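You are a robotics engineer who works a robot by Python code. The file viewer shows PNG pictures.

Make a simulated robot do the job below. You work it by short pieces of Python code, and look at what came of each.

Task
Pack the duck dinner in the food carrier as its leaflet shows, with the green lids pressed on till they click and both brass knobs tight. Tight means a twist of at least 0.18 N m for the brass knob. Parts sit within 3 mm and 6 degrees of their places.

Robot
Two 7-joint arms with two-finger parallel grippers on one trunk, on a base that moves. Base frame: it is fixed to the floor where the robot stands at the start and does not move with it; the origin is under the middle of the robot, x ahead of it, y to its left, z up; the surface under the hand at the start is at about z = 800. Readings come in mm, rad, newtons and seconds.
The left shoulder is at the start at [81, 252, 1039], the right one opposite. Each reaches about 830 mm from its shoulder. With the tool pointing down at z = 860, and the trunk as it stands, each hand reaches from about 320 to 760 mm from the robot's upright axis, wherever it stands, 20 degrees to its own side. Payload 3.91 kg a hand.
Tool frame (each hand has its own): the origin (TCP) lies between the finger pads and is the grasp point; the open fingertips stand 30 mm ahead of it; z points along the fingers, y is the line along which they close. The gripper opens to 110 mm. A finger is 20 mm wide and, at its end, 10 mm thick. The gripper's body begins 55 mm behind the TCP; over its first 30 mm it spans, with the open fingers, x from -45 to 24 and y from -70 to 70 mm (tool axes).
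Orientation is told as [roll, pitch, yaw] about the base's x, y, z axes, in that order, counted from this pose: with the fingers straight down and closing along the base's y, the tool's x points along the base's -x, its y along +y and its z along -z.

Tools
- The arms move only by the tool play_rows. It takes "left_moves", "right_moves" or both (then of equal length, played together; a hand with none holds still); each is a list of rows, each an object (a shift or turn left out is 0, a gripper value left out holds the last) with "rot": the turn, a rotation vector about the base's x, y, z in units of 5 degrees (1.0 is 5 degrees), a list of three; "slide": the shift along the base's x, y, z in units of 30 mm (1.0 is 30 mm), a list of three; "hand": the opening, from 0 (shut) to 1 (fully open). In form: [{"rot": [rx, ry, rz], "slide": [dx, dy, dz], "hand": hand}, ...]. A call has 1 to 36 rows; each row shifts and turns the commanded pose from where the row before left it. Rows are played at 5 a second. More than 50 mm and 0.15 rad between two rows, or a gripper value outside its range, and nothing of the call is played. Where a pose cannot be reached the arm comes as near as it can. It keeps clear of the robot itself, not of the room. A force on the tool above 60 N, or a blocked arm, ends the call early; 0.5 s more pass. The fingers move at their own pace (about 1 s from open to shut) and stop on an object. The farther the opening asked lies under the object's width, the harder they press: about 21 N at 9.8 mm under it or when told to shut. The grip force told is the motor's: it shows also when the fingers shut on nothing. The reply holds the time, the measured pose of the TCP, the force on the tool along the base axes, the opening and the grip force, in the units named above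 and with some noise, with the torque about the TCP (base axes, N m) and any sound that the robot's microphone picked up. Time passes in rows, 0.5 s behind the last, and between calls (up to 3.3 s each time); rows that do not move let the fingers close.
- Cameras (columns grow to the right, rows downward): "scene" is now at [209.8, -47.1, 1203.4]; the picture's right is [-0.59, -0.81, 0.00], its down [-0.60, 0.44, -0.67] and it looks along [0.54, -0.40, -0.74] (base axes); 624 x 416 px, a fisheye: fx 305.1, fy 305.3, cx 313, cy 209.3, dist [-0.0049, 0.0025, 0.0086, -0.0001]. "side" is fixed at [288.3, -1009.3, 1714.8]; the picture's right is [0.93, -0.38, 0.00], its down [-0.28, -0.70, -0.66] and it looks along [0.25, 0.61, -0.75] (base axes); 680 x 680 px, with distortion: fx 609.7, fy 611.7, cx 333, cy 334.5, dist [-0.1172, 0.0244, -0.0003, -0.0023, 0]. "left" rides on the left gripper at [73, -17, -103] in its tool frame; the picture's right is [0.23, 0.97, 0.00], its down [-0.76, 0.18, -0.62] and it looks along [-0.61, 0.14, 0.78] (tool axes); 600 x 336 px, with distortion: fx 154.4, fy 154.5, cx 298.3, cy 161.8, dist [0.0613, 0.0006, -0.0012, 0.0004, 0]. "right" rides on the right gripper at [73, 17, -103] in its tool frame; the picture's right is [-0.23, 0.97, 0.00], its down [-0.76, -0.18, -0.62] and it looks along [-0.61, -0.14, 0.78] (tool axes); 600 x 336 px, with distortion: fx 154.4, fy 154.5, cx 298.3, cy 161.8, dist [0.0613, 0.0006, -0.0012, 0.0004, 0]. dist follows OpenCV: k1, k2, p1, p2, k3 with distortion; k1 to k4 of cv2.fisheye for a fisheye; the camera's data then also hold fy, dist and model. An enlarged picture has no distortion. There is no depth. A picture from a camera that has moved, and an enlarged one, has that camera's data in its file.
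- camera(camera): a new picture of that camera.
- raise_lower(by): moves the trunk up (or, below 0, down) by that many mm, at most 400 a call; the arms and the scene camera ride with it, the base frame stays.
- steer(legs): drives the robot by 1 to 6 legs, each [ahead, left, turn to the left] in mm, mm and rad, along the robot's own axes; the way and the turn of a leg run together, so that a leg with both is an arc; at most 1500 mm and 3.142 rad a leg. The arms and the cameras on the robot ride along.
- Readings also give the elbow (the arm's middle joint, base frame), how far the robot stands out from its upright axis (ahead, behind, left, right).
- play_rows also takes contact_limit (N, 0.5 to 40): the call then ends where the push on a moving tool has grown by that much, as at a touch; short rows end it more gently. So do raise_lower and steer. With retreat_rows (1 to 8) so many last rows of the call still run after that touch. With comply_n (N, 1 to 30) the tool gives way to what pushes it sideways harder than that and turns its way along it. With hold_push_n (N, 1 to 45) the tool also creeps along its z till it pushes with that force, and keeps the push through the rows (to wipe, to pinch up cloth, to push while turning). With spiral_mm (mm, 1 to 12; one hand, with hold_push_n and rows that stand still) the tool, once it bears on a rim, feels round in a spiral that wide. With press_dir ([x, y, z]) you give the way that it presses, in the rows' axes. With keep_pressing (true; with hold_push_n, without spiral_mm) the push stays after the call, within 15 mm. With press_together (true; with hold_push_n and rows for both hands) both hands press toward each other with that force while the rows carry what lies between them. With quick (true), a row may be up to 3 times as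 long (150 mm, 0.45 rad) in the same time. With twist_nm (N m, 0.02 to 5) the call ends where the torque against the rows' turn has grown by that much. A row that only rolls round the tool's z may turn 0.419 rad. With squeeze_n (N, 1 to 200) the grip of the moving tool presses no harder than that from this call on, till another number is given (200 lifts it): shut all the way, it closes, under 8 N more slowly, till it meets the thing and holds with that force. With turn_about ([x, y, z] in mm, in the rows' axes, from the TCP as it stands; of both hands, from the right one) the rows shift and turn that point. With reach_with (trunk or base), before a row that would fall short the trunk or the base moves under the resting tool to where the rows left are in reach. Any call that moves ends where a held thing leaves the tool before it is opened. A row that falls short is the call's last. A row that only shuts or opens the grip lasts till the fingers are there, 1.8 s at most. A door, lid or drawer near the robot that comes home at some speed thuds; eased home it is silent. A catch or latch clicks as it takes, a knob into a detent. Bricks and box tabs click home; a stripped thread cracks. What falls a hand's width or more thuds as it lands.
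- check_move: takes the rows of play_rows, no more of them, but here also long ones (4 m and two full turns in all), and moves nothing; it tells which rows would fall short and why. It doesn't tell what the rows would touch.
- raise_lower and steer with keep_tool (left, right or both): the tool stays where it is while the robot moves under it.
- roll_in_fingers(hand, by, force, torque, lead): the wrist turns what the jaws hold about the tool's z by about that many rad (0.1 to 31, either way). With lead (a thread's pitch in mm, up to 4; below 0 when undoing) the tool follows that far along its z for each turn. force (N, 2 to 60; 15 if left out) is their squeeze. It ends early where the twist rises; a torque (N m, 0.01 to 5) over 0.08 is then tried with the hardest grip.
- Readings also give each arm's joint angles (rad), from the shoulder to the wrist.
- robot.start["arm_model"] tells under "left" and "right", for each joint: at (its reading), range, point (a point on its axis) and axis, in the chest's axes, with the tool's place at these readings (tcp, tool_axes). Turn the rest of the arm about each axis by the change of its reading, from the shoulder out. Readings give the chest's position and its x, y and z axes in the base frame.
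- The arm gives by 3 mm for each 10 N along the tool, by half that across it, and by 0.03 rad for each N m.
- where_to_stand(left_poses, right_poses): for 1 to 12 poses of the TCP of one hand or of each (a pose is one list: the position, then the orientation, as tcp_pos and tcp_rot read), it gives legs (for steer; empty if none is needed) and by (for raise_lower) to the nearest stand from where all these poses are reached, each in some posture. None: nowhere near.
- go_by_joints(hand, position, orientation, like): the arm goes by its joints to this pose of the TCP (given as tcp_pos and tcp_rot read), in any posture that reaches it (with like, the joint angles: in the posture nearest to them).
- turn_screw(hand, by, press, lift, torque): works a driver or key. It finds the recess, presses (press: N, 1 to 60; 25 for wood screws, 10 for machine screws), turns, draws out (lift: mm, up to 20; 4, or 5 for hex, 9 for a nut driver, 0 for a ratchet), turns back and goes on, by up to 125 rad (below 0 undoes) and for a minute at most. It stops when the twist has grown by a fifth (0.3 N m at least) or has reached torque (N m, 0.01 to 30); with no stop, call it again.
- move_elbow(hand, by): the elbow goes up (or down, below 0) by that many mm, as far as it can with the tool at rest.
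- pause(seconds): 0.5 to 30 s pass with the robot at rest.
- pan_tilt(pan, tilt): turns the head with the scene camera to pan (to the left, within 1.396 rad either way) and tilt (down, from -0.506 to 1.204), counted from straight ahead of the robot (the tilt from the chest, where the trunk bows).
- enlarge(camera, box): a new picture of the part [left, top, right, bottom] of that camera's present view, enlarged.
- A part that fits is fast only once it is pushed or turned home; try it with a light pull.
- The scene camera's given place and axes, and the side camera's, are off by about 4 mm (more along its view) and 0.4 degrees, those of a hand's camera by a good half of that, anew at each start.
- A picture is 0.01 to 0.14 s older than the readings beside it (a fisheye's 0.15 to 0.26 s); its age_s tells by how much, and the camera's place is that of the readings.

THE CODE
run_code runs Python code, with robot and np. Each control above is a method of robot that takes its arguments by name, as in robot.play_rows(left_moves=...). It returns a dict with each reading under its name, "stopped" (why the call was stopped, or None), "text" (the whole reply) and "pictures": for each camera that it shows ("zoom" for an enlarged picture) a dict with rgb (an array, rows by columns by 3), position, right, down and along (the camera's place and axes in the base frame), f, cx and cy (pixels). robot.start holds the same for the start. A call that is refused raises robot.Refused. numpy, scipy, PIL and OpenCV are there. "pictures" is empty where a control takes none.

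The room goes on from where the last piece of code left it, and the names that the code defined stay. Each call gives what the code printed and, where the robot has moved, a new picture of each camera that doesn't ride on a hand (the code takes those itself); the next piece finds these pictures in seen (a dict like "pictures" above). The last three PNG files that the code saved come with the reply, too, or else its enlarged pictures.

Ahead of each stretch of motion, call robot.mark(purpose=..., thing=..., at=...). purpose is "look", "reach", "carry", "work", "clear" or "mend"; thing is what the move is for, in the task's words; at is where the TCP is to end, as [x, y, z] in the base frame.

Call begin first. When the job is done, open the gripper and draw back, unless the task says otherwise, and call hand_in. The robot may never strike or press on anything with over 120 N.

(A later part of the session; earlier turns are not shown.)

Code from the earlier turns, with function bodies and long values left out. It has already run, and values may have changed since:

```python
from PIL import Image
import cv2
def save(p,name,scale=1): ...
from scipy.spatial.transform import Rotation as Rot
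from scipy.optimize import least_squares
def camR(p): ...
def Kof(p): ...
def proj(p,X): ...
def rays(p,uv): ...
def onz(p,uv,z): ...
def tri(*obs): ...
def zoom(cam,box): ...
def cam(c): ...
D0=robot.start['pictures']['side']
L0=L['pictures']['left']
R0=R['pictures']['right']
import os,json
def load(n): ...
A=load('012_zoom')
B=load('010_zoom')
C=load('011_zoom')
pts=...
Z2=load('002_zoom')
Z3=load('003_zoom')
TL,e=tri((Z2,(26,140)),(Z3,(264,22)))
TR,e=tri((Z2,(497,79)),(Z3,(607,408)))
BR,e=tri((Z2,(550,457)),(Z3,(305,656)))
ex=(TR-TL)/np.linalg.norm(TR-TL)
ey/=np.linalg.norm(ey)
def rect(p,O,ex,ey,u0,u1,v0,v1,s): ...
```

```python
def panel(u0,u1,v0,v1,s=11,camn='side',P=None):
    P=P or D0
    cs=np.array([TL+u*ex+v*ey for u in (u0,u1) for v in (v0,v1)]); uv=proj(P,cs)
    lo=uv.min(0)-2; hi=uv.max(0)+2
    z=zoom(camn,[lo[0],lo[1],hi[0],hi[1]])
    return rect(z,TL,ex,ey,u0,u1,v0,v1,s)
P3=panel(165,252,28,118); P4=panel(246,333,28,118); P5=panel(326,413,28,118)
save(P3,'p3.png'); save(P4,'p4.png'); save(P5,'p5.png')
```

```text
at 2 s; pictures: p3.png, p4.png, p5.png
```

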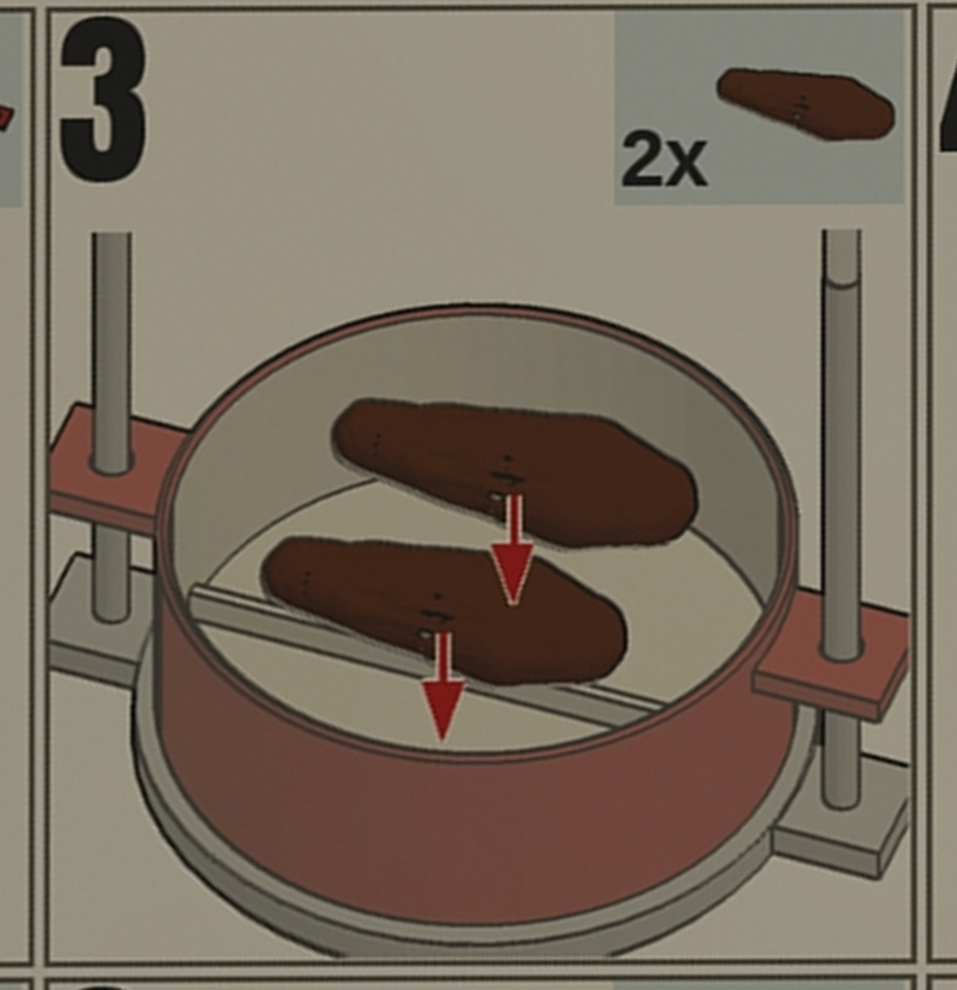

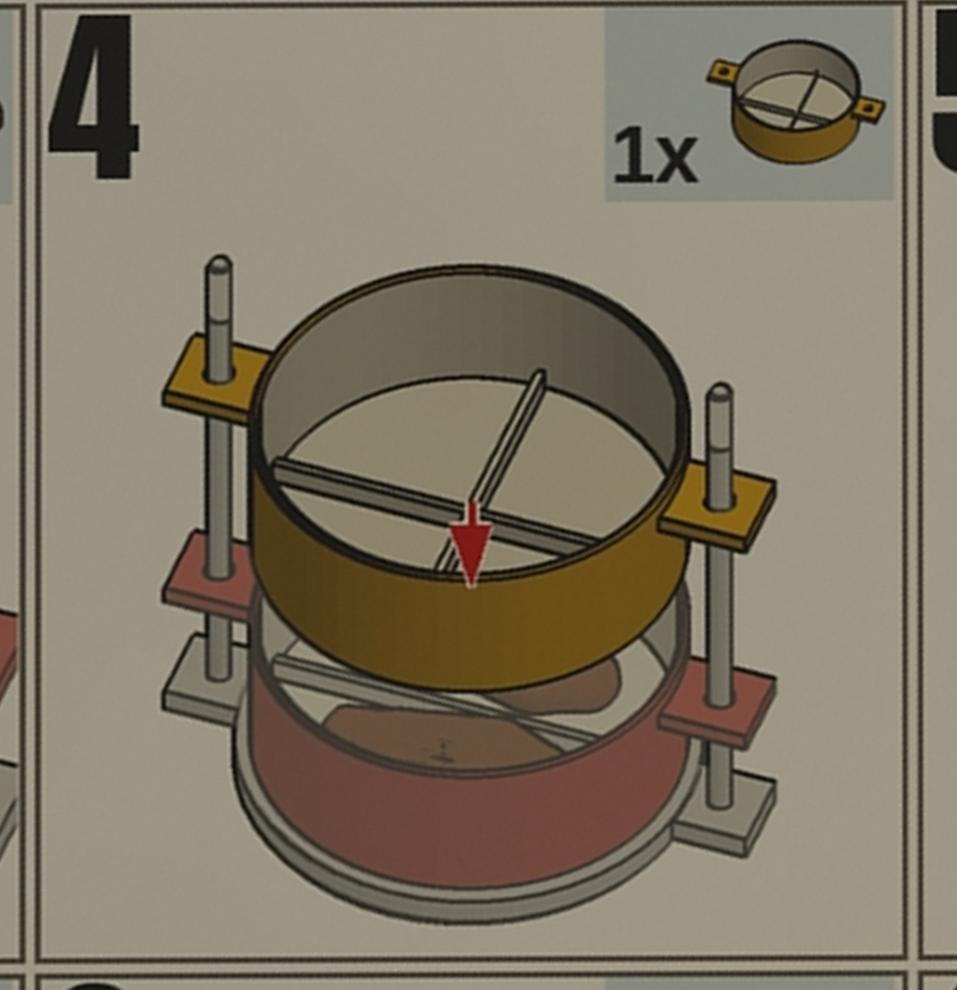

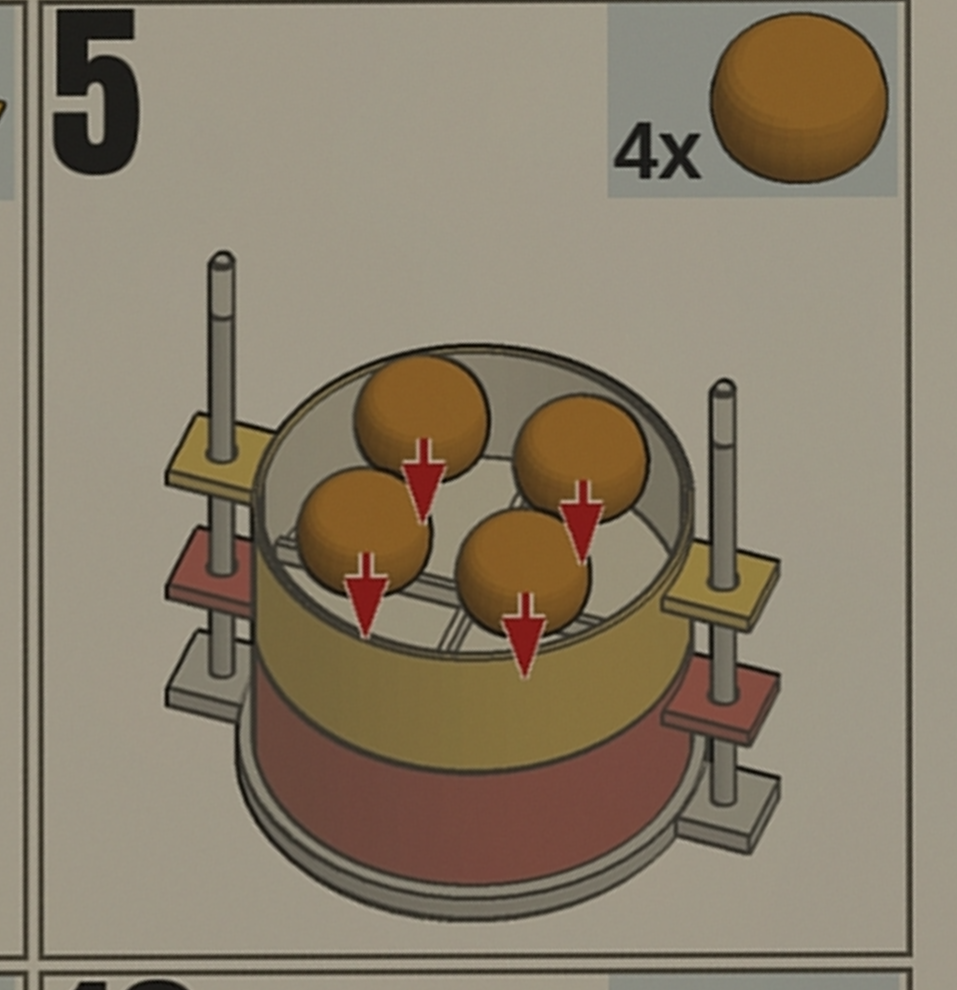

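```python
for k,uv,z in [('leg1 thin',(135,293),822),('leg1 thick',(240,240),822),('leg2 thin',(138,495),822),('leg2 thick',(262,450),822),('p1',(282,162),828),('p2',(281,322),828),('p3',(180,370),828),('p4',(388,416),828),('c1',(440,166),830),('c2',(483,287),830),('c3',(566,415),830),('lid',(568,250),806),('k1',(367,110),825),('k2',(435,95),825),('barF',(458,27),804)]:
    print(k,onz(C,uv,z))
d=np.pi/2
Lp=[[390,-113,850,0,0,-d],[546,-119,850,0,0,-d],[555,-339,850,0,0,-d],[372,-361,860,0,0,-d],[372,-361,1030,0,0,-d]]
Rp=[[470,-560,840,0,0,0.2],[450,-710,840,0,0,0.2],[620,-750,840,0,0,0],[667,-667,830,0,0,0],[443,-364,845,0,0,d],[443,-364,1040,0,0,d],[443,-364,1040,0,0,0]]
print(robot.where_to_stand(left_poses=Lp,right_poses=Rp))
print(robot.where_to_stand(left_poses=Lp+[[801,-48,835,0,0,-d]],right_poses=Rp+[[798,-221,835,0,0,d]]))
print(robot.where_to_stand(left_poses=[[855,655,832,0,0,0]]))
```

```text
leg1 thin [ 407.22 -596.77  822.  ]
leg1 thick [ 479.42 -588.44  822.  ]
leg2 thin [ 367.16 -709.4   822.  ]
leg2 thick [ 440.58 -712.45  822.  ]
p1 [ 523.95 -551.35  828.  ]
p2 [ 479.97 -649.29  828.  ]
p3 [ 413.96 -654.05  828.  ]
p4 [ 513.47 -723.74  828.  ]
c1 [ 614.88 -592.75  830.  ]
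c2 [ 600.54 -675.52  830.  ]
c3 [ 606.65 -761.93  830.  ]
lid [ 670.2  -664.62  806.  ]
k1 [ 591.82 -535.49  825.  ]
k2 [ 638.31 -542.03  825.  ]
barF [ 687.15 -487.59  804.  ]
{'stopped': None, 'text': 'legs: [[75.0, -375.0, 0.0]]\nby: 100.0', 'legs': [[75.0, -375.0, 0.0]], 'by': 100.0, 'pictures': {}}
{'stopped': None, 'text': 'legs: None\nby: None', 'legs': None, 'by': None, 'pictures': {}}
{'stopped': None, 'text': 'legs: [[300.0, 225.0, 0.0]]\nby: 0.0', 'legs': [[300.0, 225.0, 0.0]], 'by': 0.0, 'pictures': {}}
at 2 s; pictures: scene, side
```

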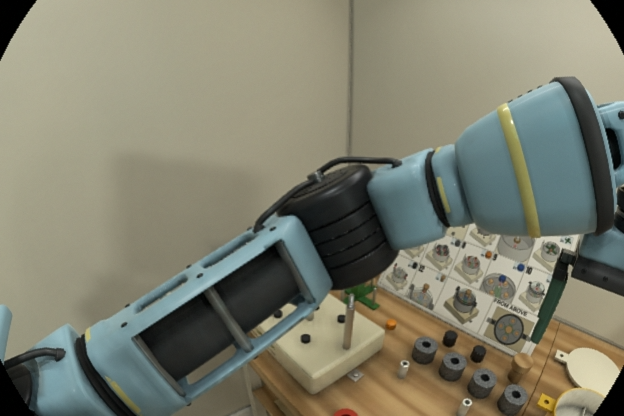

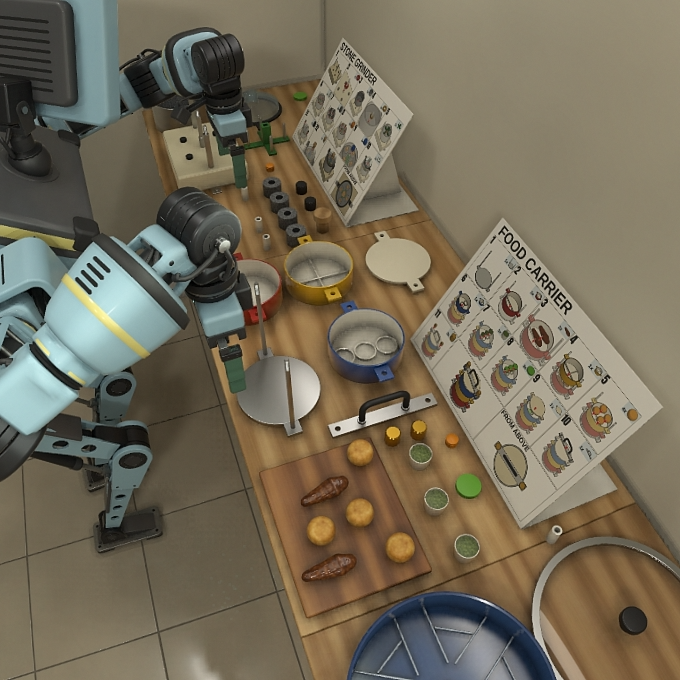

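```python
AM=robot.start['arm_model']
R00=np.diag([-1.,1,-1])
def Rrpy(rpy): return Rot.from_euler('xyz',rpy).as_matrix()@R00
def rpyR(Rm): return Rot.from_matrix(Rm@R00.T).as_euler('xyz')
def fk_chest(h,q):
    m=AM[h]; Rm=np.eye(3); t=np.zeros(3); pts=[];axs=[]
    for i in range(7):
        p=np.array(m['point'][i]); a=np.array(m['axis'][i]); a=a/np.linalg.norm(a)
        pts.append(Rm@p+t); axs.append(Rm@a)
        Ri=Rot.from_rotvec(a*(q[i]-m['at'][i])).as_matrix()
        t=Rm@(p-Ri@p)+t; Rm=Rm@Ri
    return Rm@np.array(m['tcp'])+t, Rm@np.array(m['tool_axes']).T, np.array(pts), np.array(axs)
def fk(h,q,cp,ca):
    p,Rm,pts,axs=fk_chest(h,q); Cm=np.array(ca).T; cp=np.array(cp)
    return Cm@p+cp, Cm@Rm, pts@Cm.T+cp, axs@Cm.T
st=robot.start
for h in ('left','right'):
    p,Rm,pts,axs=fk(h,st[h+'_joint angles'],st['chest position'],st['chest axes']); print(p,rpyR(Rm)); print(pts)
def ik(h,pos,Rt,cp,ca,q0,w=0.3,qref=None):
    lo,hi=np.array(AM[h]['range']).T; qref=np.array(q0 if qref is None else qref)
    def f(q):
        p,Rm,_,_=fk(h,q,cp,ca); return np.r_[p-pos,200*Rot.from_matrix(Rm@Rt.T).as_rotvec(),w*(q-qref)]
    s=least_squares(f,np.clip(q0,lo+1e-3,hi-1e-3),bounds=(lo,hi)); return s.x,np.linalg.norm(s.fun[:6])
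def rows_to(p0,R0_,p1,R1,n):
    rv=Rot.from_matrix(R1@R0_.T).as_rotvec()
    return [dict(slide=list((np.array(p1)-p0)/30/n),rot=list(np.degrees(rv)/5/n)) for i in range(n)]
pl=np.array(st['left_tcp_pos']); 
print(robot.check_move(left_moves=rows_to(pl,Rrpy([0,0,0]),[390,-113,900],Rrpy([0,0,-d]),10))['text'])
print(robot.check_move(left_moves=rows_to(pl,Rrpy([0,0,0]),[390,-113,900],Rrpy([0,0,d]),10))['text'])
```

```text
[ 488.96   -7.14 1076.13] [0. 0. 0.]
[[  81.06  182.5  1038.33]
 [  81.06  252.5  1038.33]
 [ 177.43  261.82 1062.73]
 [ 402.09  256.03 1130.96]
 [ 449.23  177.42 1177.51]
 [ 488.98   -7.54 1266.12]
 [ 489.01   -7.42 1211.09]]
[ 350.61 -469.21 1103.14] [ 0. -0.  0.]
[[  81.06 -181.5  1038.33]
 [  81.06 -251.5  1038.33]
 [  71.72 -343.25 1076.66]
 [  76.34 -554.26 1179.61]
 [ 167.48 -544.51 1226.11]
 [ 350.56 -469.48 1293.18]
 [ 350.59 -469.37 1238.15]]
every row is in reach
every row is in reach
at 2 s; pictures: scene, side
```

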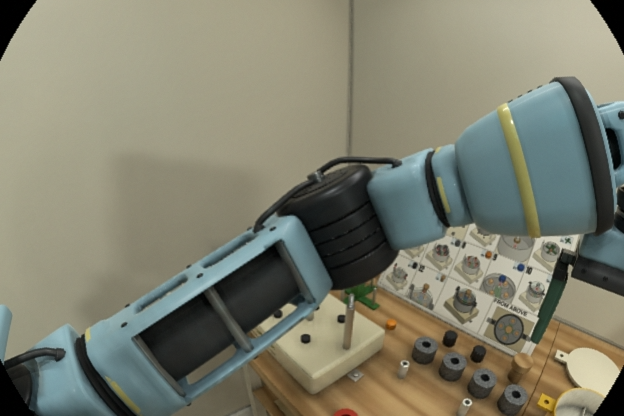

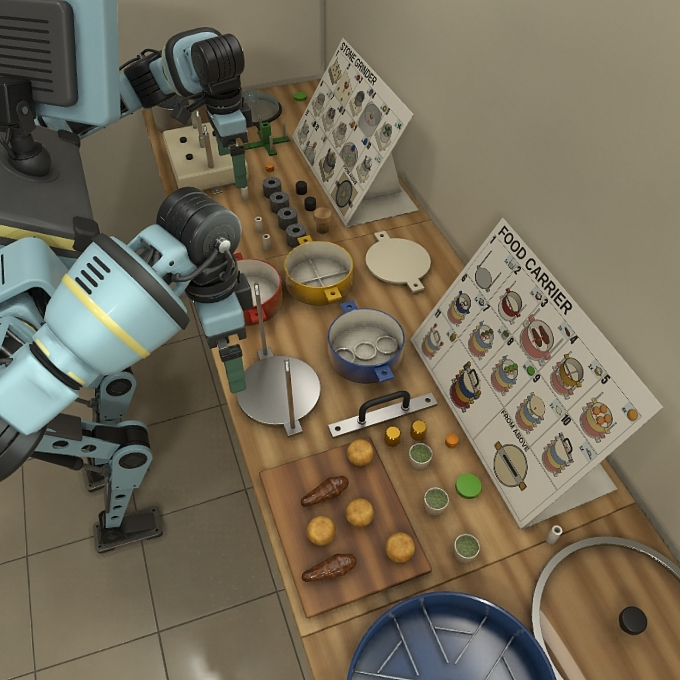

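```python
zl=zoom('side',[130,20,320,210]); zr=zoom('side',[60,170,290,400]); zc=zoom('side',[340,205,455,320])
```

```text
at 2 s; pictures: 034_zoom.png, 035_zoom.png, 036_zoom.png
```

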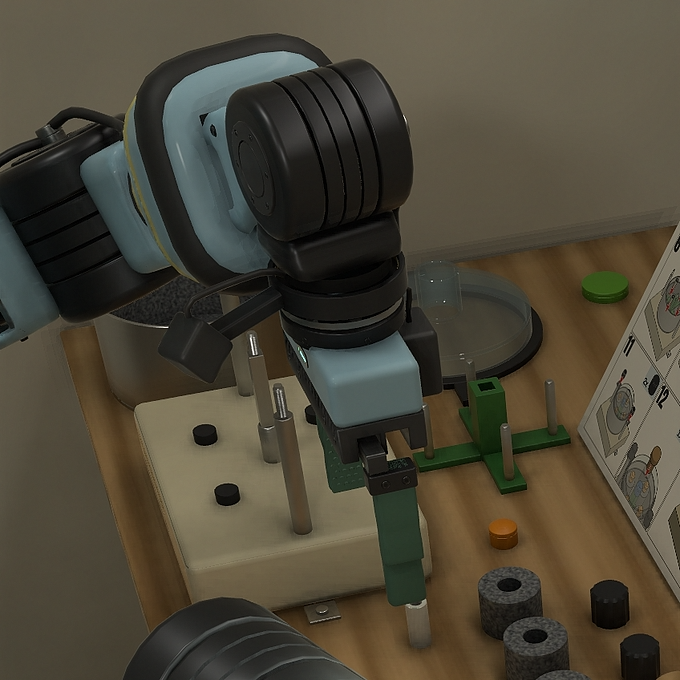

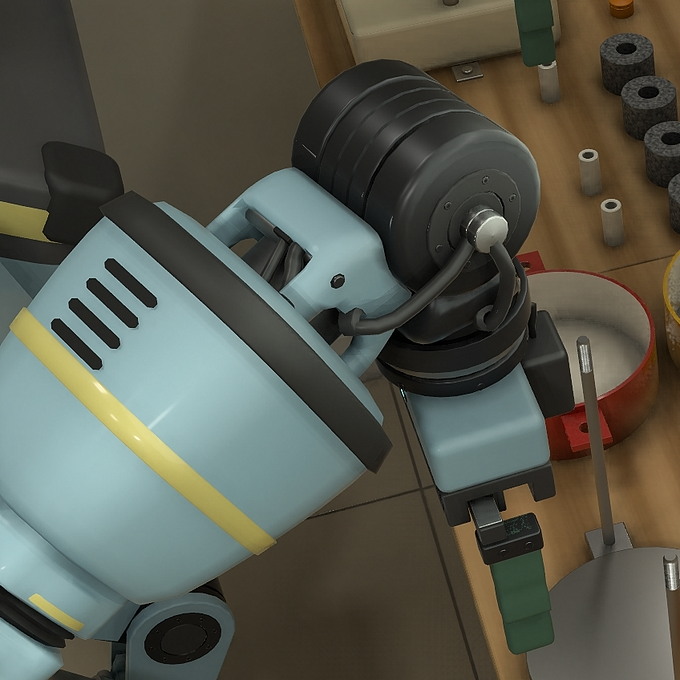

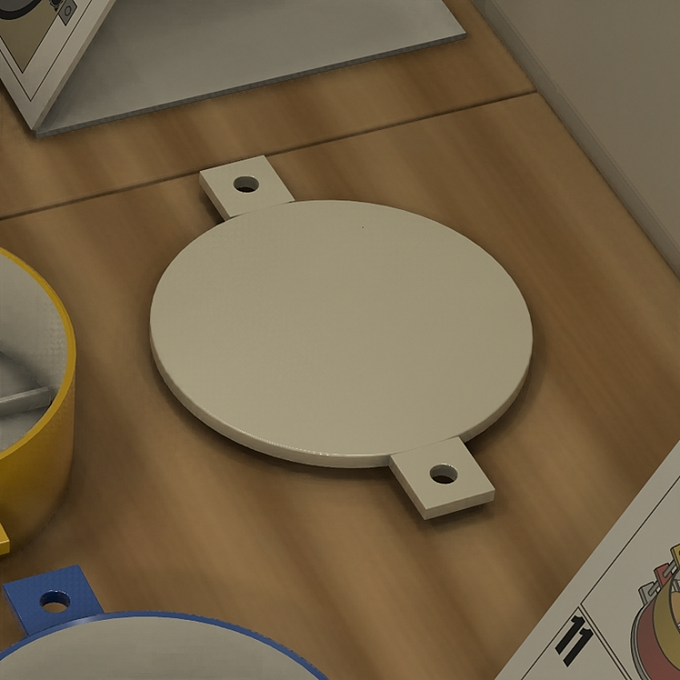

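```python
robot.mark(purpose='reach',thing='red pot',at=[390,-113,860])
r=robot.raise_lower(by=150,keep_tool='both')
print(r['text'])
last=r
```

```text
time_s: 4.9
left_tcp_pos: [488.5, -8.1, 1076.8]
left_tcp_rot: [0.0, 0.003, 0.002]
left_contact_force: [0.5, 1.3, -0.2]
left_moment: [-0.01, -0.01, 0.01]
left_width: 109.9
left_grip_force: 0.0
left_joint angles: [1.97, 0.161, -1.401, 1.457, 1.592, -1.751, 1.304]
left_elbow: [381.5, 277.1, 1210.7]
right_tcp_pos: [349.9, -470.1, 1104.1]
right_tcp_rot: [-0.002, -0.001, -0.001]
right_contact_force: [-0.5, -0.6, -1.1]
right_moment: [-0.01, -0.02, 0.04]
right_width: 110.0
right_grip_force: 0.1
right_joint angles: [0.571, 1.73, 0.002, 2.04, 1.808, -1.689, 0.466]
right_elbow: [66.8, -579.9, 1248.3]
trunk travel left (down, up): [-450.0, 64.0]
robot x, y, heading: [0.9, -2.8, 0.003]
stands out: [535.0, 280.0, 342.0, 651.0]
chest position: [29.0, 0.5, 1197.8]
chest axes: [[0.9358, 0.0, -0.3526], [0.0, 1.0, 0.0], [0.3526, 0.0, 0.9358]]
head pan, tilt: [0.85, 0.351]
at 5 s; pictures: scene, side
```

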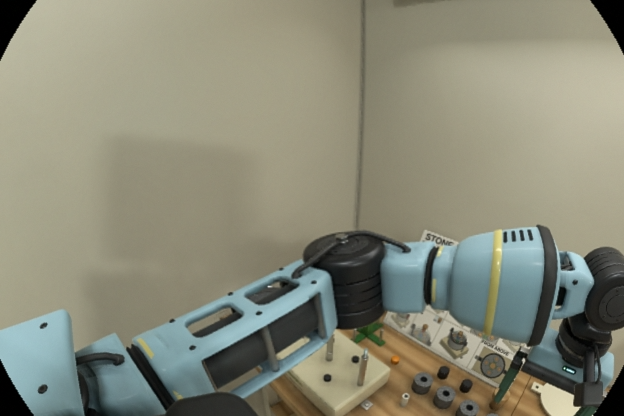

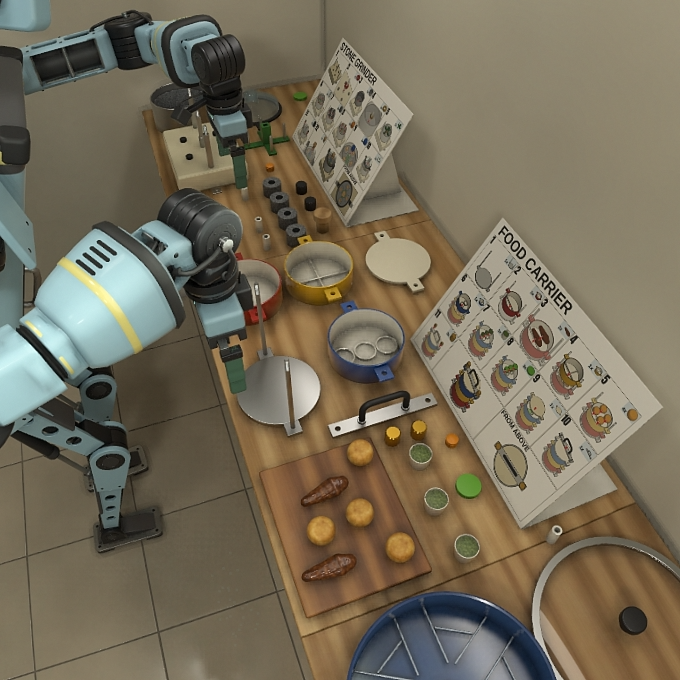

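```python
S2=seen['scene']; L2=cam('left'); R2=cam('right')
cp0=np.array(last['chest position']); ca0=last['chest axes']
for bx,by in [(100,-300),(120,-340)]:
    cp=cp0+[bx,by,0]; print('stand',bx,by)
    for h,name,pos,yaw in [('left','red',[390,-113,858],-d),('left','red',[390,-113,858],d),('left','yel',[546,-119,858],-d),('left','blue',[555,-339,858],-d),('left','car hi',[372,-361,1020],-d),('left','car hi',[372,-361,1020],d),('left','car lo',[372,-361,865],-d),('left','cover',[801,-48,830],-d),
        ('right','leg',[445,-592,842],0),('right','legin',[466,-365,844],-d),('right','legin',[466,-365,844],d),('right','legin',[420,-363,844],-d),('right','c3',[607,-762,840],0),('right','lid',[670,-665,832],0),('right','knob',[447,-277,1030],0),('right','cover',[798,-221,830],d)]:
        q,e=ik(h,np.array(pos,float),Rrpy([0,0,yaw]),cp,ca0,np.array(last[h+'_joint angles'])+[0,0,0,0,0,0,-yaw])
        pts=fk(h,q,cp,ca0)[2]
        print(h,name,round(yaw,2),'err',round(e,1),q,'elbow',pts[3].round())
```

```text
stand 100 -300
left red -1.57 err 30.2 [ 0.09 -0.4  -0.12  2.43  2.64  2.01  1.3 ] elbow [  96. -181.  889.]
left red 1.57 err 0.0 [ 0.69  0.67 -0.78  2.4   0.79 -2.01  2.73] elbow [255. 142. 937.]
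left yel -1.57 err 110.5 [ 2.24 -0.4   2.57  1.95 -1.33 -1.    3.  ] elbow [ 453. -163. 1263.]
left blue -1.57 err 121.3 [ 1.6  -0.4   0.4   0.03  2.86  1.62  1.95] elbow [ 450. -167. 1114.]
left car hi -1.57 err 489.1 [ 1.08 -0.4  -1.22  0.03  2.86 -1.05  3.  ] elbow [ 351. -203.  976.]
left car hi 1.57 err 0.0 [ 2.97 -0.31 -2.19  2.04  2.65 -0.6   2.95] elbow [ 320. -172. 1448.]
left car lo -1.57 err 31.5 [ 0.19 -0.4  -0.8   2.02  2.66  2.01  2.1 ] elbow [ 119. -197.  893.]
left cover -1.57 err 24.0 [ 1.62 -0.08  1.02  0.19  2.15  1.28  1.48] elbow [ 470.  -48. 1104.]
right leg 0 err 0.0 [ 0.65  0.94 -0.61  2.22  0.94 -1.74  0.87] elbow [ 230. -811.  997.]
right legin -1.57 err 0.0 [ 0.96  0.31 -1.    1.98  0.73 -1.98  2.78] elbow [ 345. -630.  933.]
right legin 1.57 err 0.0 [ 0.96  0.31 -1.    1.98  0.73 -1.98 -0.36] elbow [ 345. -630.  933.]
right legin -1.57 err 0.0 [ 0.92  0.34 -1.07  2.12  0.72 -2.01  2.9 ] elbow [ 331. -637.  925.]
right c3 0 err 0.0 [ 1.02  0.9  -0.62  1.39  1.04 -1.61  0.22] elbow [ 301. -802. 1032.]
right lid 0 err 0.0 [ 1.2   0.65 -0.77  1.21  0.94 -1.63  0.31] elbow [ 370. -736. 1022.]
right knob 0 err 89.1 [-1.14  2.57  1.57  2.23  1.61 -1.27  1.66] elbow [ 442. -708. 1211.]
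right cover 1.57 err 79.7 [ 1.57 -0.39 -0.73  0.19  0.55 -1.15 -1.04] elbow [ 436. -405. 1107.]
stand 120 -340
left red -1.57 err 30.4 [ 0.06 -0.4   0.01  2.51  2.68  2.01  1.18] elbow [ 106. -217.  889.]
left red 1.57 err 0.0 [ 0.98  1.01 -1.15  2.48  0.95 -1.67  2.9 ] elbow [ 294.  180. 1035.]
left yel -1.57 err 82.6 [ 2.27 -0.4   2.57  2.02 -1.34 -0.93  3.  ] elbow [ 471. -203. 1272.]
left blue -1.57 err 131.2 [ 1.61 -0.4   2.57  0.03  0.64  1.66  1.95] elbow [ 457. -203. 1070.]
left car hi -1.57 err 506.2 [ 1.12 -0.25 -1.42  0.03  2.86 -1.41  3.  ] elbow [ 387. -199.  965.]
left car hi 1.57 err 6.2 [ 2.97 -0.21 -2.19  2.19  2.56 -0.56  3.  ] elbow [ 346. -181. 1458.]
left car lo -1.57 err 27.2 [ 0.05 -0.4  -0.76  2.17  2.54  2.01  1.94] elbow [  97. -237.  900.]
left cover -1.57 err 120.5 [ 2.07 -0.28  2.57  1.36 -1.16 -0.48  3.  ] elbow [ 492. -165. 1211.]
right leg 0 err 0.0 [ 0.66  0.86 -0.68  2.29  0.88 -1.82  0.98] elbow [ 258. -831.  976.]
right legin -1.57 err 0.0 [ 0.96  0.21 -1.06  1.96  0.69 -2.    2.86] elbow [ 366. -636.  926.]
right legin 1.57 err 0.0 [ 0.96  0.21 -1.06  1.96  0.69 -2.   -0.29] elbow [ 366. -636.  926.]
right legin -1.57 err 0.7 [ 0.95  0.25 -1.17  2.09  0.71 -2.01  3.  ] elbow [ 361. -646.  924.]
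right c3 0 err 0.0 [ 0.95  0.91 -0.62  1.56  1.04 -1.64  0.35] elbow [ 309. -844. 1024.]
right lid 0 err 0.0 [ 1.15  0.64 -0.77  1.36  0.93 -1.67  0.44] elbow [ 382. -774. 1010.]
right knob 0 err 119.1 [-1.15  2.57  1.57  2.28  1.59 -1.17  1.71] elbow [ 463. -748. 1208.]
right cover 1.57 err 81.0 [ 1.64 -0.4  -1.56  0.23  1.36 -1.08 -0.91] elbow [ 450. -434. 1106.]
at 5 s; pictures: none, as the robot has not moved
```

```python
RODS=[np.array([446.9,-277.3]),np.array([439.1,-450.5])]; RODTOP=997
def ik2(h,pos,Rt,cp,ca,q0,ez=None):
    lo,hi=np.array(AM[h]['range']).T; q0=np.clip(np.array(q0,float),lo+1e-3,hi-1e-3)
    def f(q):
        p,Rm,pts,_=fk(h,q,cp,ca); return np.r_[p-pos,200*Rot.from_matrix(Rm@Rt.T).as_rotvec(),0.05*(q-q0),0 if ez is None else 0.02*(pts[3][2]-ez)]
    s=least_squares(f,q0,bounds=(lo,hi)); return s.x,np.linalg.norm(s.fun[:6])
def clear(h,q,cp,ca):
    # rough clearances (mm) of forearm cone, wrist, body and camera to the rods
    p,Rm,pts,axs=fk(h,q,cp,ca); W=pts[5]; a=pts[4]-W; a/=np.linalg.norm(a)
    X=np.array([[r[0],r[1],z] for r in RODS for z in np.arange(810,RODTOP+1,4.)])
    s=(X-W)@a; lat=np.linalg.norm((X-W)-np.outer(s,a),axis=1)
    prof=[(t,np.interp(t,[0,60,65,110,190,300],[40,40,76,72,45,45])) for t in np.arange(0,301,5.)]
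    fore=min(np.min(np.hypot(s-t,np.maximum(lat-r,0))) for t,r in prof)-4
    T=(X-p)@Rm
    def box(lo,hi): return np.min(np.linalg.norm(np.maximum(np.maximum(np.array(lo)-T,T-np.array(hi)),0),axis=1))-4
    cy=-17 if h=='left' else 17
    return dict(fore=round(fore),body=round(box([-50,-70,-130],[26,70,-55])),cam=round(box([40,cy-30,-140],[102,cy+30,-85])),wrist=round(np.min(np.linalg.norm(X-W,axis=1))-64))
QL=np.array([1.2,0.9,-0.9,2.0,1.3,-1.5,0.]); QR=QL.copy()
for bx,by in [(100,-300),(100,-220)]:
    cp=cp0+[bx,by,0]; print('stand',bx,by)
    for h,name,pos,yaw in [('left','red',[390,-113,858],-d),('left','yel',[546,-119,858],-d),('left','blue',[555,-339,858],-d),('left','car hi',[372,-361,1020],-d),('left','car lo',[372,-361,865],-d),
        ('right','leg',[445,-592,842],0),('right','legin',[466,-365,844],d),('right','legin',[420,-363,844],d),('right','legin',[420,-363,844],-d),('right','c3',[607,-762,840],0),('right','lid',[670,-665,832],0),('right','knob',[447,-277,1030],0)]:
      for ez in (1050,1250):
        q0=QL.copy(); q0[6]=(1+yaw if h=='left' else 1-yaw)
        q,e=ik2(h,np.array(pos,float),Rrpy([0,0,yaw]),cp,ca0,q0,ez)
        pts=fk(h,q,cp,ca0)[2]
        print(h,name,round(yaw,2),'err',round(e,1),q,'elbow',pts[3].round(),clear(h,q,cp,ca0))
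```

```text
stand 100 -300
left red -1.57 err 0.0 [ 1.27  0.88 -1.43  2.4   1.01 -1.62 -0.1 ] elbow [ 335.  191. 1050.] {'fore': 166, 'body': 110, 'cam': 205, 'wrist': 118}
left red -1.57 err 0.0 [ 2.22  0.57 -2.48  2.4   1.13 -0.9   0.3 ] elbow [ 433.  117. 1250.] {'fore': 156, 'body': 110, 'cam': 205, 'wrist': 118}
left yel -1.57 err 0.0 [ 1.36  0.69 -1.28  1.87  1.13 -1.61 -0.47] elbow [ 383.  143. 1050.] {'fore': 157, 'body': 108, 'cam': 201, 'wrist': 130}
left yel -1.57 err 0.0 [ 2.2   0.49 -2.39  1.87  1.63 -0.85 -0.32] elbow [ 446.   92. 1250.] {'fore': 162, 'body': 108, 'cam': 201, 'wrist': 130}
left blue -1.57 err 0.0 [ 1.48  0.09 -1.43  1.44  1.12 -1.61 -0.26] elbow [ 451.  -48. 1050.] {'fore': 24, 'body': 48, 'cam': 57, 'wrist': 72}
left blue -1.57 err 0.0 [ 2.18 -0.16 -2.38  1.44  2.05 -0.81 -0.27] elbow [ 468. -122. 1250.] {'fore': 65, 'body': 48, 'cam': 57, 'wrist': 72}
left car hi -1.57 err 0.0 [ 1.58 -0.05 -1.27  2.04  1.38 -2.01  0.43] elbow [ 461.  -93. 1085.] {'fore': 99, 'body': 86, 'cam': 123, 'wrist': 179}
left car hi -1.57 err 0.0 [ 2.12  0.01 -1.64  2.04  1.71 -1.43  0.44] elbow [ 476.  -73. 1250.] {'fore': 152, 'body': 86, 'cam': 123, 'wrist': 179}
left car lo -1.57 err 0.0 [ 1.5   0.04 -1.67  1.95  1.13 -1.63  0.35] elbow [ 450.  -62. 1050.] {'fore': -2, 'body': 36, 'cam': 58, 'wrist': 63}
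left car lo -1.57 err 0.0 [ 2.17 -0.21 -2.17  1.95  1.56 -0.88  0.52] elbow [ 463. -140. 1250.] {'fore': 43, 'body': 36, 'cam': 58, 'wrist': 63}
right leg 0 err 0.0 [ 0.91  1.09 -0.96  2.22  1.04 -1.56  0.99] elbow [ 255. -835. 1050.] {'fore': 122, 'body': 67, 'cam': 96, 'wrist': 83}
right leg 0 err 0.0 [ 2.26  0.92 -2.57  2.22  1.25 -0.88  1.31] elbow [ 358. -807. 1236.] {'fore': 128, 'body': 67, 'cam': 96, 'wrist': 83}
right legin 1.57 err 0.0 [ 1.46  0.45 -1.56  1.98  1.11 -1.56 -0.04] elbow [ 426. -671. 1050.] {'fore': -3, 'body': 34, 'cam': -4, 'wrist': 34}
right legin 1.57 err 0.0 [ 2.17  0.17 -2.36  1.98  1.5  -0.8   0.18] elbow [ 475. -585. 1250.] {'fore': 36, 'body': 34, 'cam': -4, 'wrist': 34}
right legin 1.57 err 0.0 [ 1.47  0.46 -1.63  2.12  1.08 -1.57  0.11] elbow [ 426. -671. 1050.] {'fore': -3, 'body': 32, 'cam': 2, 'wrist': 34}
right legin 1.57 err 0.0 [ 2.17  0.14 -2.35  2.12  1.37 -0.81  0.39] elbow [ 476. -577. 1250.] {'fore': 28, 'body': 32, 'cam': 2, 'wrist': 34}
right legin -1.57 err 0.1 [ 1.04  0.39 -1.2   2.12  0.83 -1.91  3.  ] elbow [ 357. -654.  951.] {'fore': -4, 'body': 33, 'cam': -4, 'wrist': 34}
right legin -1.57 err 0.2 [ 1.04  0.39 -1.2   2.12  0.83 -1.91  3.  ] elbow [ 357. -654.  951.] {'fore': -4, 'body': 33, 'cam': -4, 'wrist': 34}
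right c3 0 err 0.0 [ 1.09  0.96 -0.77  1.39  1.13 -1.55  0.25] elbow [ 303. -812. 1050.] {'fore': 266, 'body': 276, 'cam': 269, 'wrist': 292}
right c3 0 err 0.0 [ 2.19  0.89 -2.57  1.39  1.96 -0.85  0.27] elbow [ 370. -799. 1224.] {'fore': 275, 'body': 276, 'cam': 269, 'wrist': 292}
right lid 0 err 0.0 [ 1.32  0.72 -1.01  1.21  1.11 -1.52  0.37] elbow [ 375. -752. 1050.] {'fore': 212, 'body': 247, 'cam': 207, 'wrist': 252}
right lid 0 err 0.0 [ 2.11  0.57 -2.57  1.21  2.16 -0.83  0.33] elbow [ 436. -718. 1217.] {'fore': 224, 'body': 247, 'cam': 207, 'wrist': 252}
right knob 0 err 0.0 [ 1.61  0.1  -1.18  1.96  1.38 -2.01  1.75] elbow [ 468. -559. 1095.] {'fore': 90, 'body': 87, 'cam': 123, 'wrist': 162}
right knob 0 err 0.0 [ 2.12  0.18 -1.65  1.96  1.72 -1.46  1.76] elbow [ 475. -583. 1250.] {'fore': 170, 'body': 87, 'cam': 123, 'wrist': 162}
stand 100 -220
left red -1.57 err 0.0 [ 1.43  0.6  -1.6   2.3   1.05 -1.61  0.13] elbow [ 403.  195. 1050.] {'fore': 160, 'body': 110, 'cam': 205, 'wrist': 118}
left red -1.57 err 0.0 [ 2.18  0.29 -2.36  2.3   1.24 -0.89  0.46] elbow [ 468.  107. 1250.] {'fore': 152, 'body': 110, 'cam': 205, 'wrist': 118}
left yel -1.57 err 0.0 [ 1.44  0.49 -1.38  1.78  1.14 -1.61 -0.33] elbow [ 421.  163. 1050.] {'fore': 160, 'body': 108, 'cam': 201, 'wrist': 130}
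left yel -1.57 err 0.0 [ 2.18  0.27 -2.35  1.78  1.7  -0.84 -0.21] elbow [ 469.  102. 1250.] {'fore': 164, 'body': 108, 'cam': 201, 'wrist': 130}
left blue -1.57 err 0.0 [ 1.46 -0.17 -1.38  1.15  1.04 -1.61 -0.3 ] elbow [ 438.  -53. 1050.] {'fore': 21, 'body': 48, 'cam': 57, 'wrist': 72}
left blue -1.57 err 0.0 [ 2.14 -0.4  -2.42  1.15  2.27 -0.87 -0.37] elbow [ 444. -116. 1230.] {'fore': 56, 'body': 48, 'cam': 57, 'wrist': 72}
left car hi -1.57 err 0.0 [ 1.57 -0.28 -1.28  1.77  1.27 -2.01  0.35] elbow [ 443.  -86. 1088.] {'fore': 101, 'body': 86, 'cam': 123, 'wrist': 179}
left car hi -1.57 err 0.0 [ 2.12 -0.22 -1.64  1.76  1.74 -1.42  0.39] elbow [ 461.  -68. 1250.] {'fore': 152, 'body': 86, 'cam': 123, 'wrist': 179}
left car lo -1.57 err 0.0 [ 1.48 -0.19 -1.65  1.68  1.14 -1.63  0.3 ] elbow [ 437.  -59. 1050.] {'fore': -4, 'body': 36, 'cam': 58, 'wrist': 63}
left car lo -1.57 err 0.0 [ 2.14 -0.4  -2.13  1.68  1.73 -0.92  0.4 ] elbow [ 441. -121. 1236.] {'fore': 42, 'body': 36, 'cam': 58, 'wrist': 63}
right leg 0 err 0.0 [ 0.5   1.16 -0.45  2.15  1.07 -1.56  0.71] elbow [ 194. -771. 1050.] {'fore': 113, 'body': 67, 'cam': 96, 'wrist': 83}
right leg 0 err 0.0 [ 2.3   1.22 -2.57  2.15  1.29 -0.96  0.96] elbow [ 279. -778. 1214.] {'fore': 121, 'body': 67, 'cam': 96, 'wrist': 83}
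right legin 1.57 err 0.0 [ 1.38  0.7  -1.46  2.1   1.08 -1.57 -0.18] elbow [ 383. -662. 1050.] {'fore': -3, 'body': 34, 'cam': -4, 'wrist': 34}
right legin 1.57 err 0.0 [ 2.19  0.41 -2.42  2.1   1.39 -0.81  0.09] elbow [ 456. -585. 1250.] {'fore': 33, 'body': 34, 'cam': -4, 'wrist': 34}
right legin 1.57 err 0.0 [ 1.38  0.72 -1.54  2.24  1.04 -1.57 -0.05] elbow [ 378. -668. 1050.] {'fore': -3, 'body': 32, 'cam': 2, 'wrist': 34}
right legin 1.57 err 0.0 [ 2.19  0.39 -2.45  2.24  1.24 -0.82  0.3 ] elbow [ 458. -580. 1250.] {'fore': 26, 'body': 32, 'cam': 2, 'wrist': 34}
right legin -1.57 err 0.0 [ 1.18  0.7  -1.32  2.24  0.97 -1.7   3.  ] elbow [ 353. -663. 1010.] {'fore': -4, 'body': 33, 'cam': -4, 'wrist': 34}
right legin -1.57 err 0.3 [ 1.18  0.7  -1.33  2.24  0.97 -1.7   3.  ] elbow [ 353. -664. 1011.] {'fore': -4, 'body': 33, 'cam': -4, 'wrist': 34}
right c3 0 err 0.0 [ 1.07  0.96 -0.63  1.17  1.08 -1.55 -0.01] elbow [ 300. -733. 1050.] {'fore': 244, 'body': 276, 'cam': 269, 'wrist': 292}
right c3 0 err 0.0 [ 2.14  0.94 -2.57  1.17  2.1  -0.9  -0.02] elbow [ 358. -730. 1210.] {'fore': 260, 'body': 276, 'cam': 269, 'wrist': 292}
right lid 0 err 0.0 [ 1.28  0.76 -0.87  1.07  1.07 -1.53  0.15] elbow [ 363. -685. 1050.] {'fore': 191, 'body': 247, 'cam': 207, 'wrist': 252}
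right lid 0 err 0.0 [ 2.07  0.67 -2.57  1.07  2.23 -0.88  0.1 ] elbow [ 420. -665. 1203.] {'fore': 208, 'body': 247, 'cam': 207, 'wrist': 252}
right knob 0 err 0.0 [ 1.58  0.34 -1.13  2.15  1.45 -2.01  1.71] elbow [ 455. -558. 1093.] {'fore': 87, 'body': 87, 'cam': 123, 'wrist': 162}
right knob 0 err 0.0 [ 2.13  0.43 -1.67  2.15  1.71 -1.46  1.7 ] elbow [ 457. -584. 1250.] {'fore': 170, 'body': 87, 'cam': 123, 'wrist': 162}
at 5 s; pictures: none, as the robot has not moved
```

```python
h1=zoom('scene',[520,310,624,416]); h2=zoom('side',[160,60,260,160])
def toolpts(r,h,P): return np.array(r[h+'_tcp_pos'])+np.atleast_2d(P)@Rrpy(r[h+'_tcp_rot']).T
def draw(p,X,col=(255,0,0),rad=3,img=None):
    img=p['rgb'].copy() if img is None else img
    for u,v in proj(p,X):
        if np.isfinite(u) and abs(u)<1e4 and abs(v)<1e4: cv2.circle(img,(int(round(u*16)),int(round(v*16))),int(rad*16),col,-1,cv2.LINE_AA,4)
    return img
P=[[73,-17,-103],[0,0,0],[10,55,30],[-10,55,30],[10,-55,30],[-10,-55,30],[10,-65,30],[-10,-65,30],[0,0,-135]]
save(draw(h1,toolpts(last,'left',P)),'a.png'); save(draw(h2,toolpts(last,'left',P)),'b.png')
Z14=load('014_zoom'); P[0]=[73,17,-103]
save(draw(Z14,toolpts(st,'right',P)),'c.png',1.5)
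```

```text
at 5 s; pictures: a.png, b.png, c.png
```

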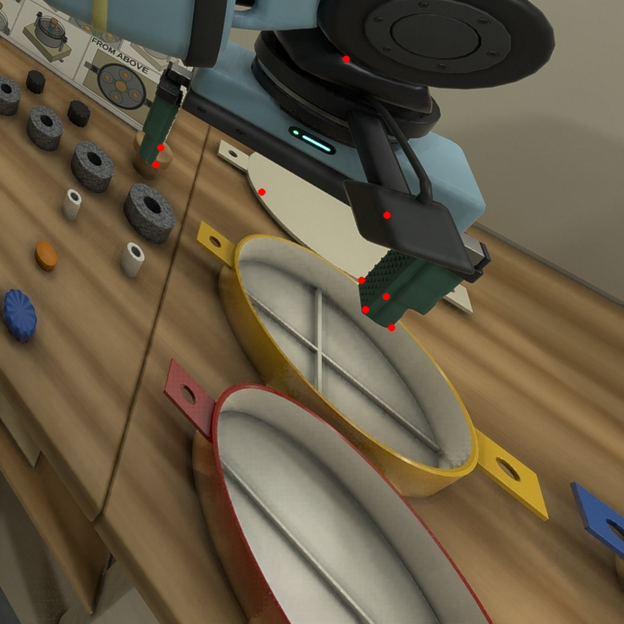

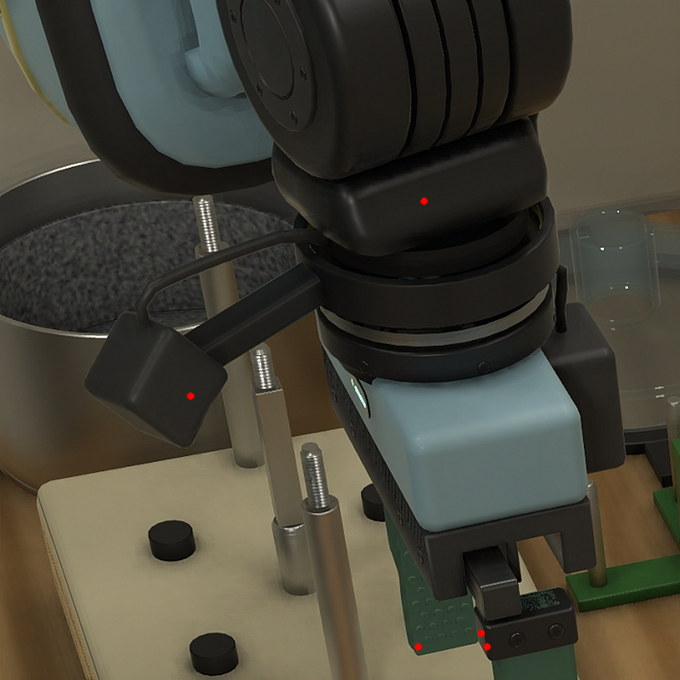

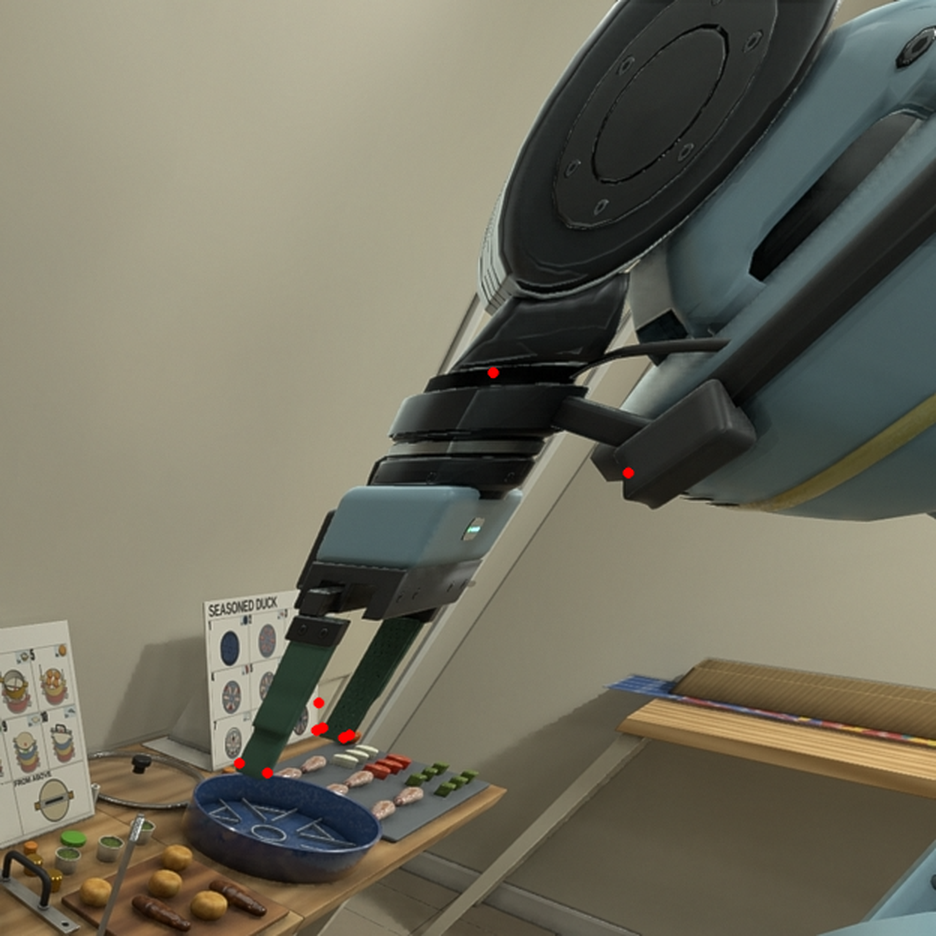

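```python
CAMT={'left':(np.array([73,-17,-103.]),np.array([[0.23,0.97,0],[-0.76,0.18,-0.62],[-0.61,0.14,0.78]])),'right':(np.array([73,17,-103.]),np.array([[-0.23,0.97,0],[-0.76,-0.18,-0.62],[-0.61,-0.14,0.78]]))}
for h,p in (('left',L0),('right',R0)):
    Rt=Rrpy(st[h+'_tcp_rot']); CAMT[h]=((np.array(p['position'])-st[h+'_tcp_pos'])@Rt, camR(p)@Rt); print(CAMT[h])
def boxedges(lo,hi,n=25):
    E=[]
    for ax in range(3):
        o=[i for i in range(3) if i!=ax]
        for a in (lo[o[0]],hi[o[0]]):
            for b in (lo[o[1]],hi[o[1]]):
                for t in np.linspace(lo[ax],hi[ax],n):
                    v=np.zeros(3); v[ax]=t; v[o[0]]=a; v[o[1]]=b; E.append(v)
    return np.array(E)
def housing(h,lo=(-20,-15,-24),hi=(20,15,-2)): return CAMT[h][0]+boxedges(lo,hi)@CAMT[h][1]
save(draw(h1,toolpts(last,'left',housing('left')),rad=1),'a.png'); save(draw(h2,toolpts(last,'left',housing('left')),rad=1),'b.png')
save(draw(Z14,toolpts(st,'right',housing('right')),rad=1),'c.png',1.5)
print(housing('right').min(0),housing('right').max(0))
```

```text
(array([  72.34,  -17.06, -102.13]), array([[ 0.23,  0.97, -0.  ],
       [-0.76,  0.18, -0.62],
       [-0.61,  0.14,  0.78]]))
(array([  73.12,   17.52, -101.61]), array([[-0.23,  0.97, -0.  ],
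       [-0.76, -0.18, -0.62],
       [-0.61, -0.14,  0.78]]))
[  58.36   -4.36 -129.78] [103.64  43.04 -93.79]
at 5 s; pictures: a.png, b.png, c.png
```

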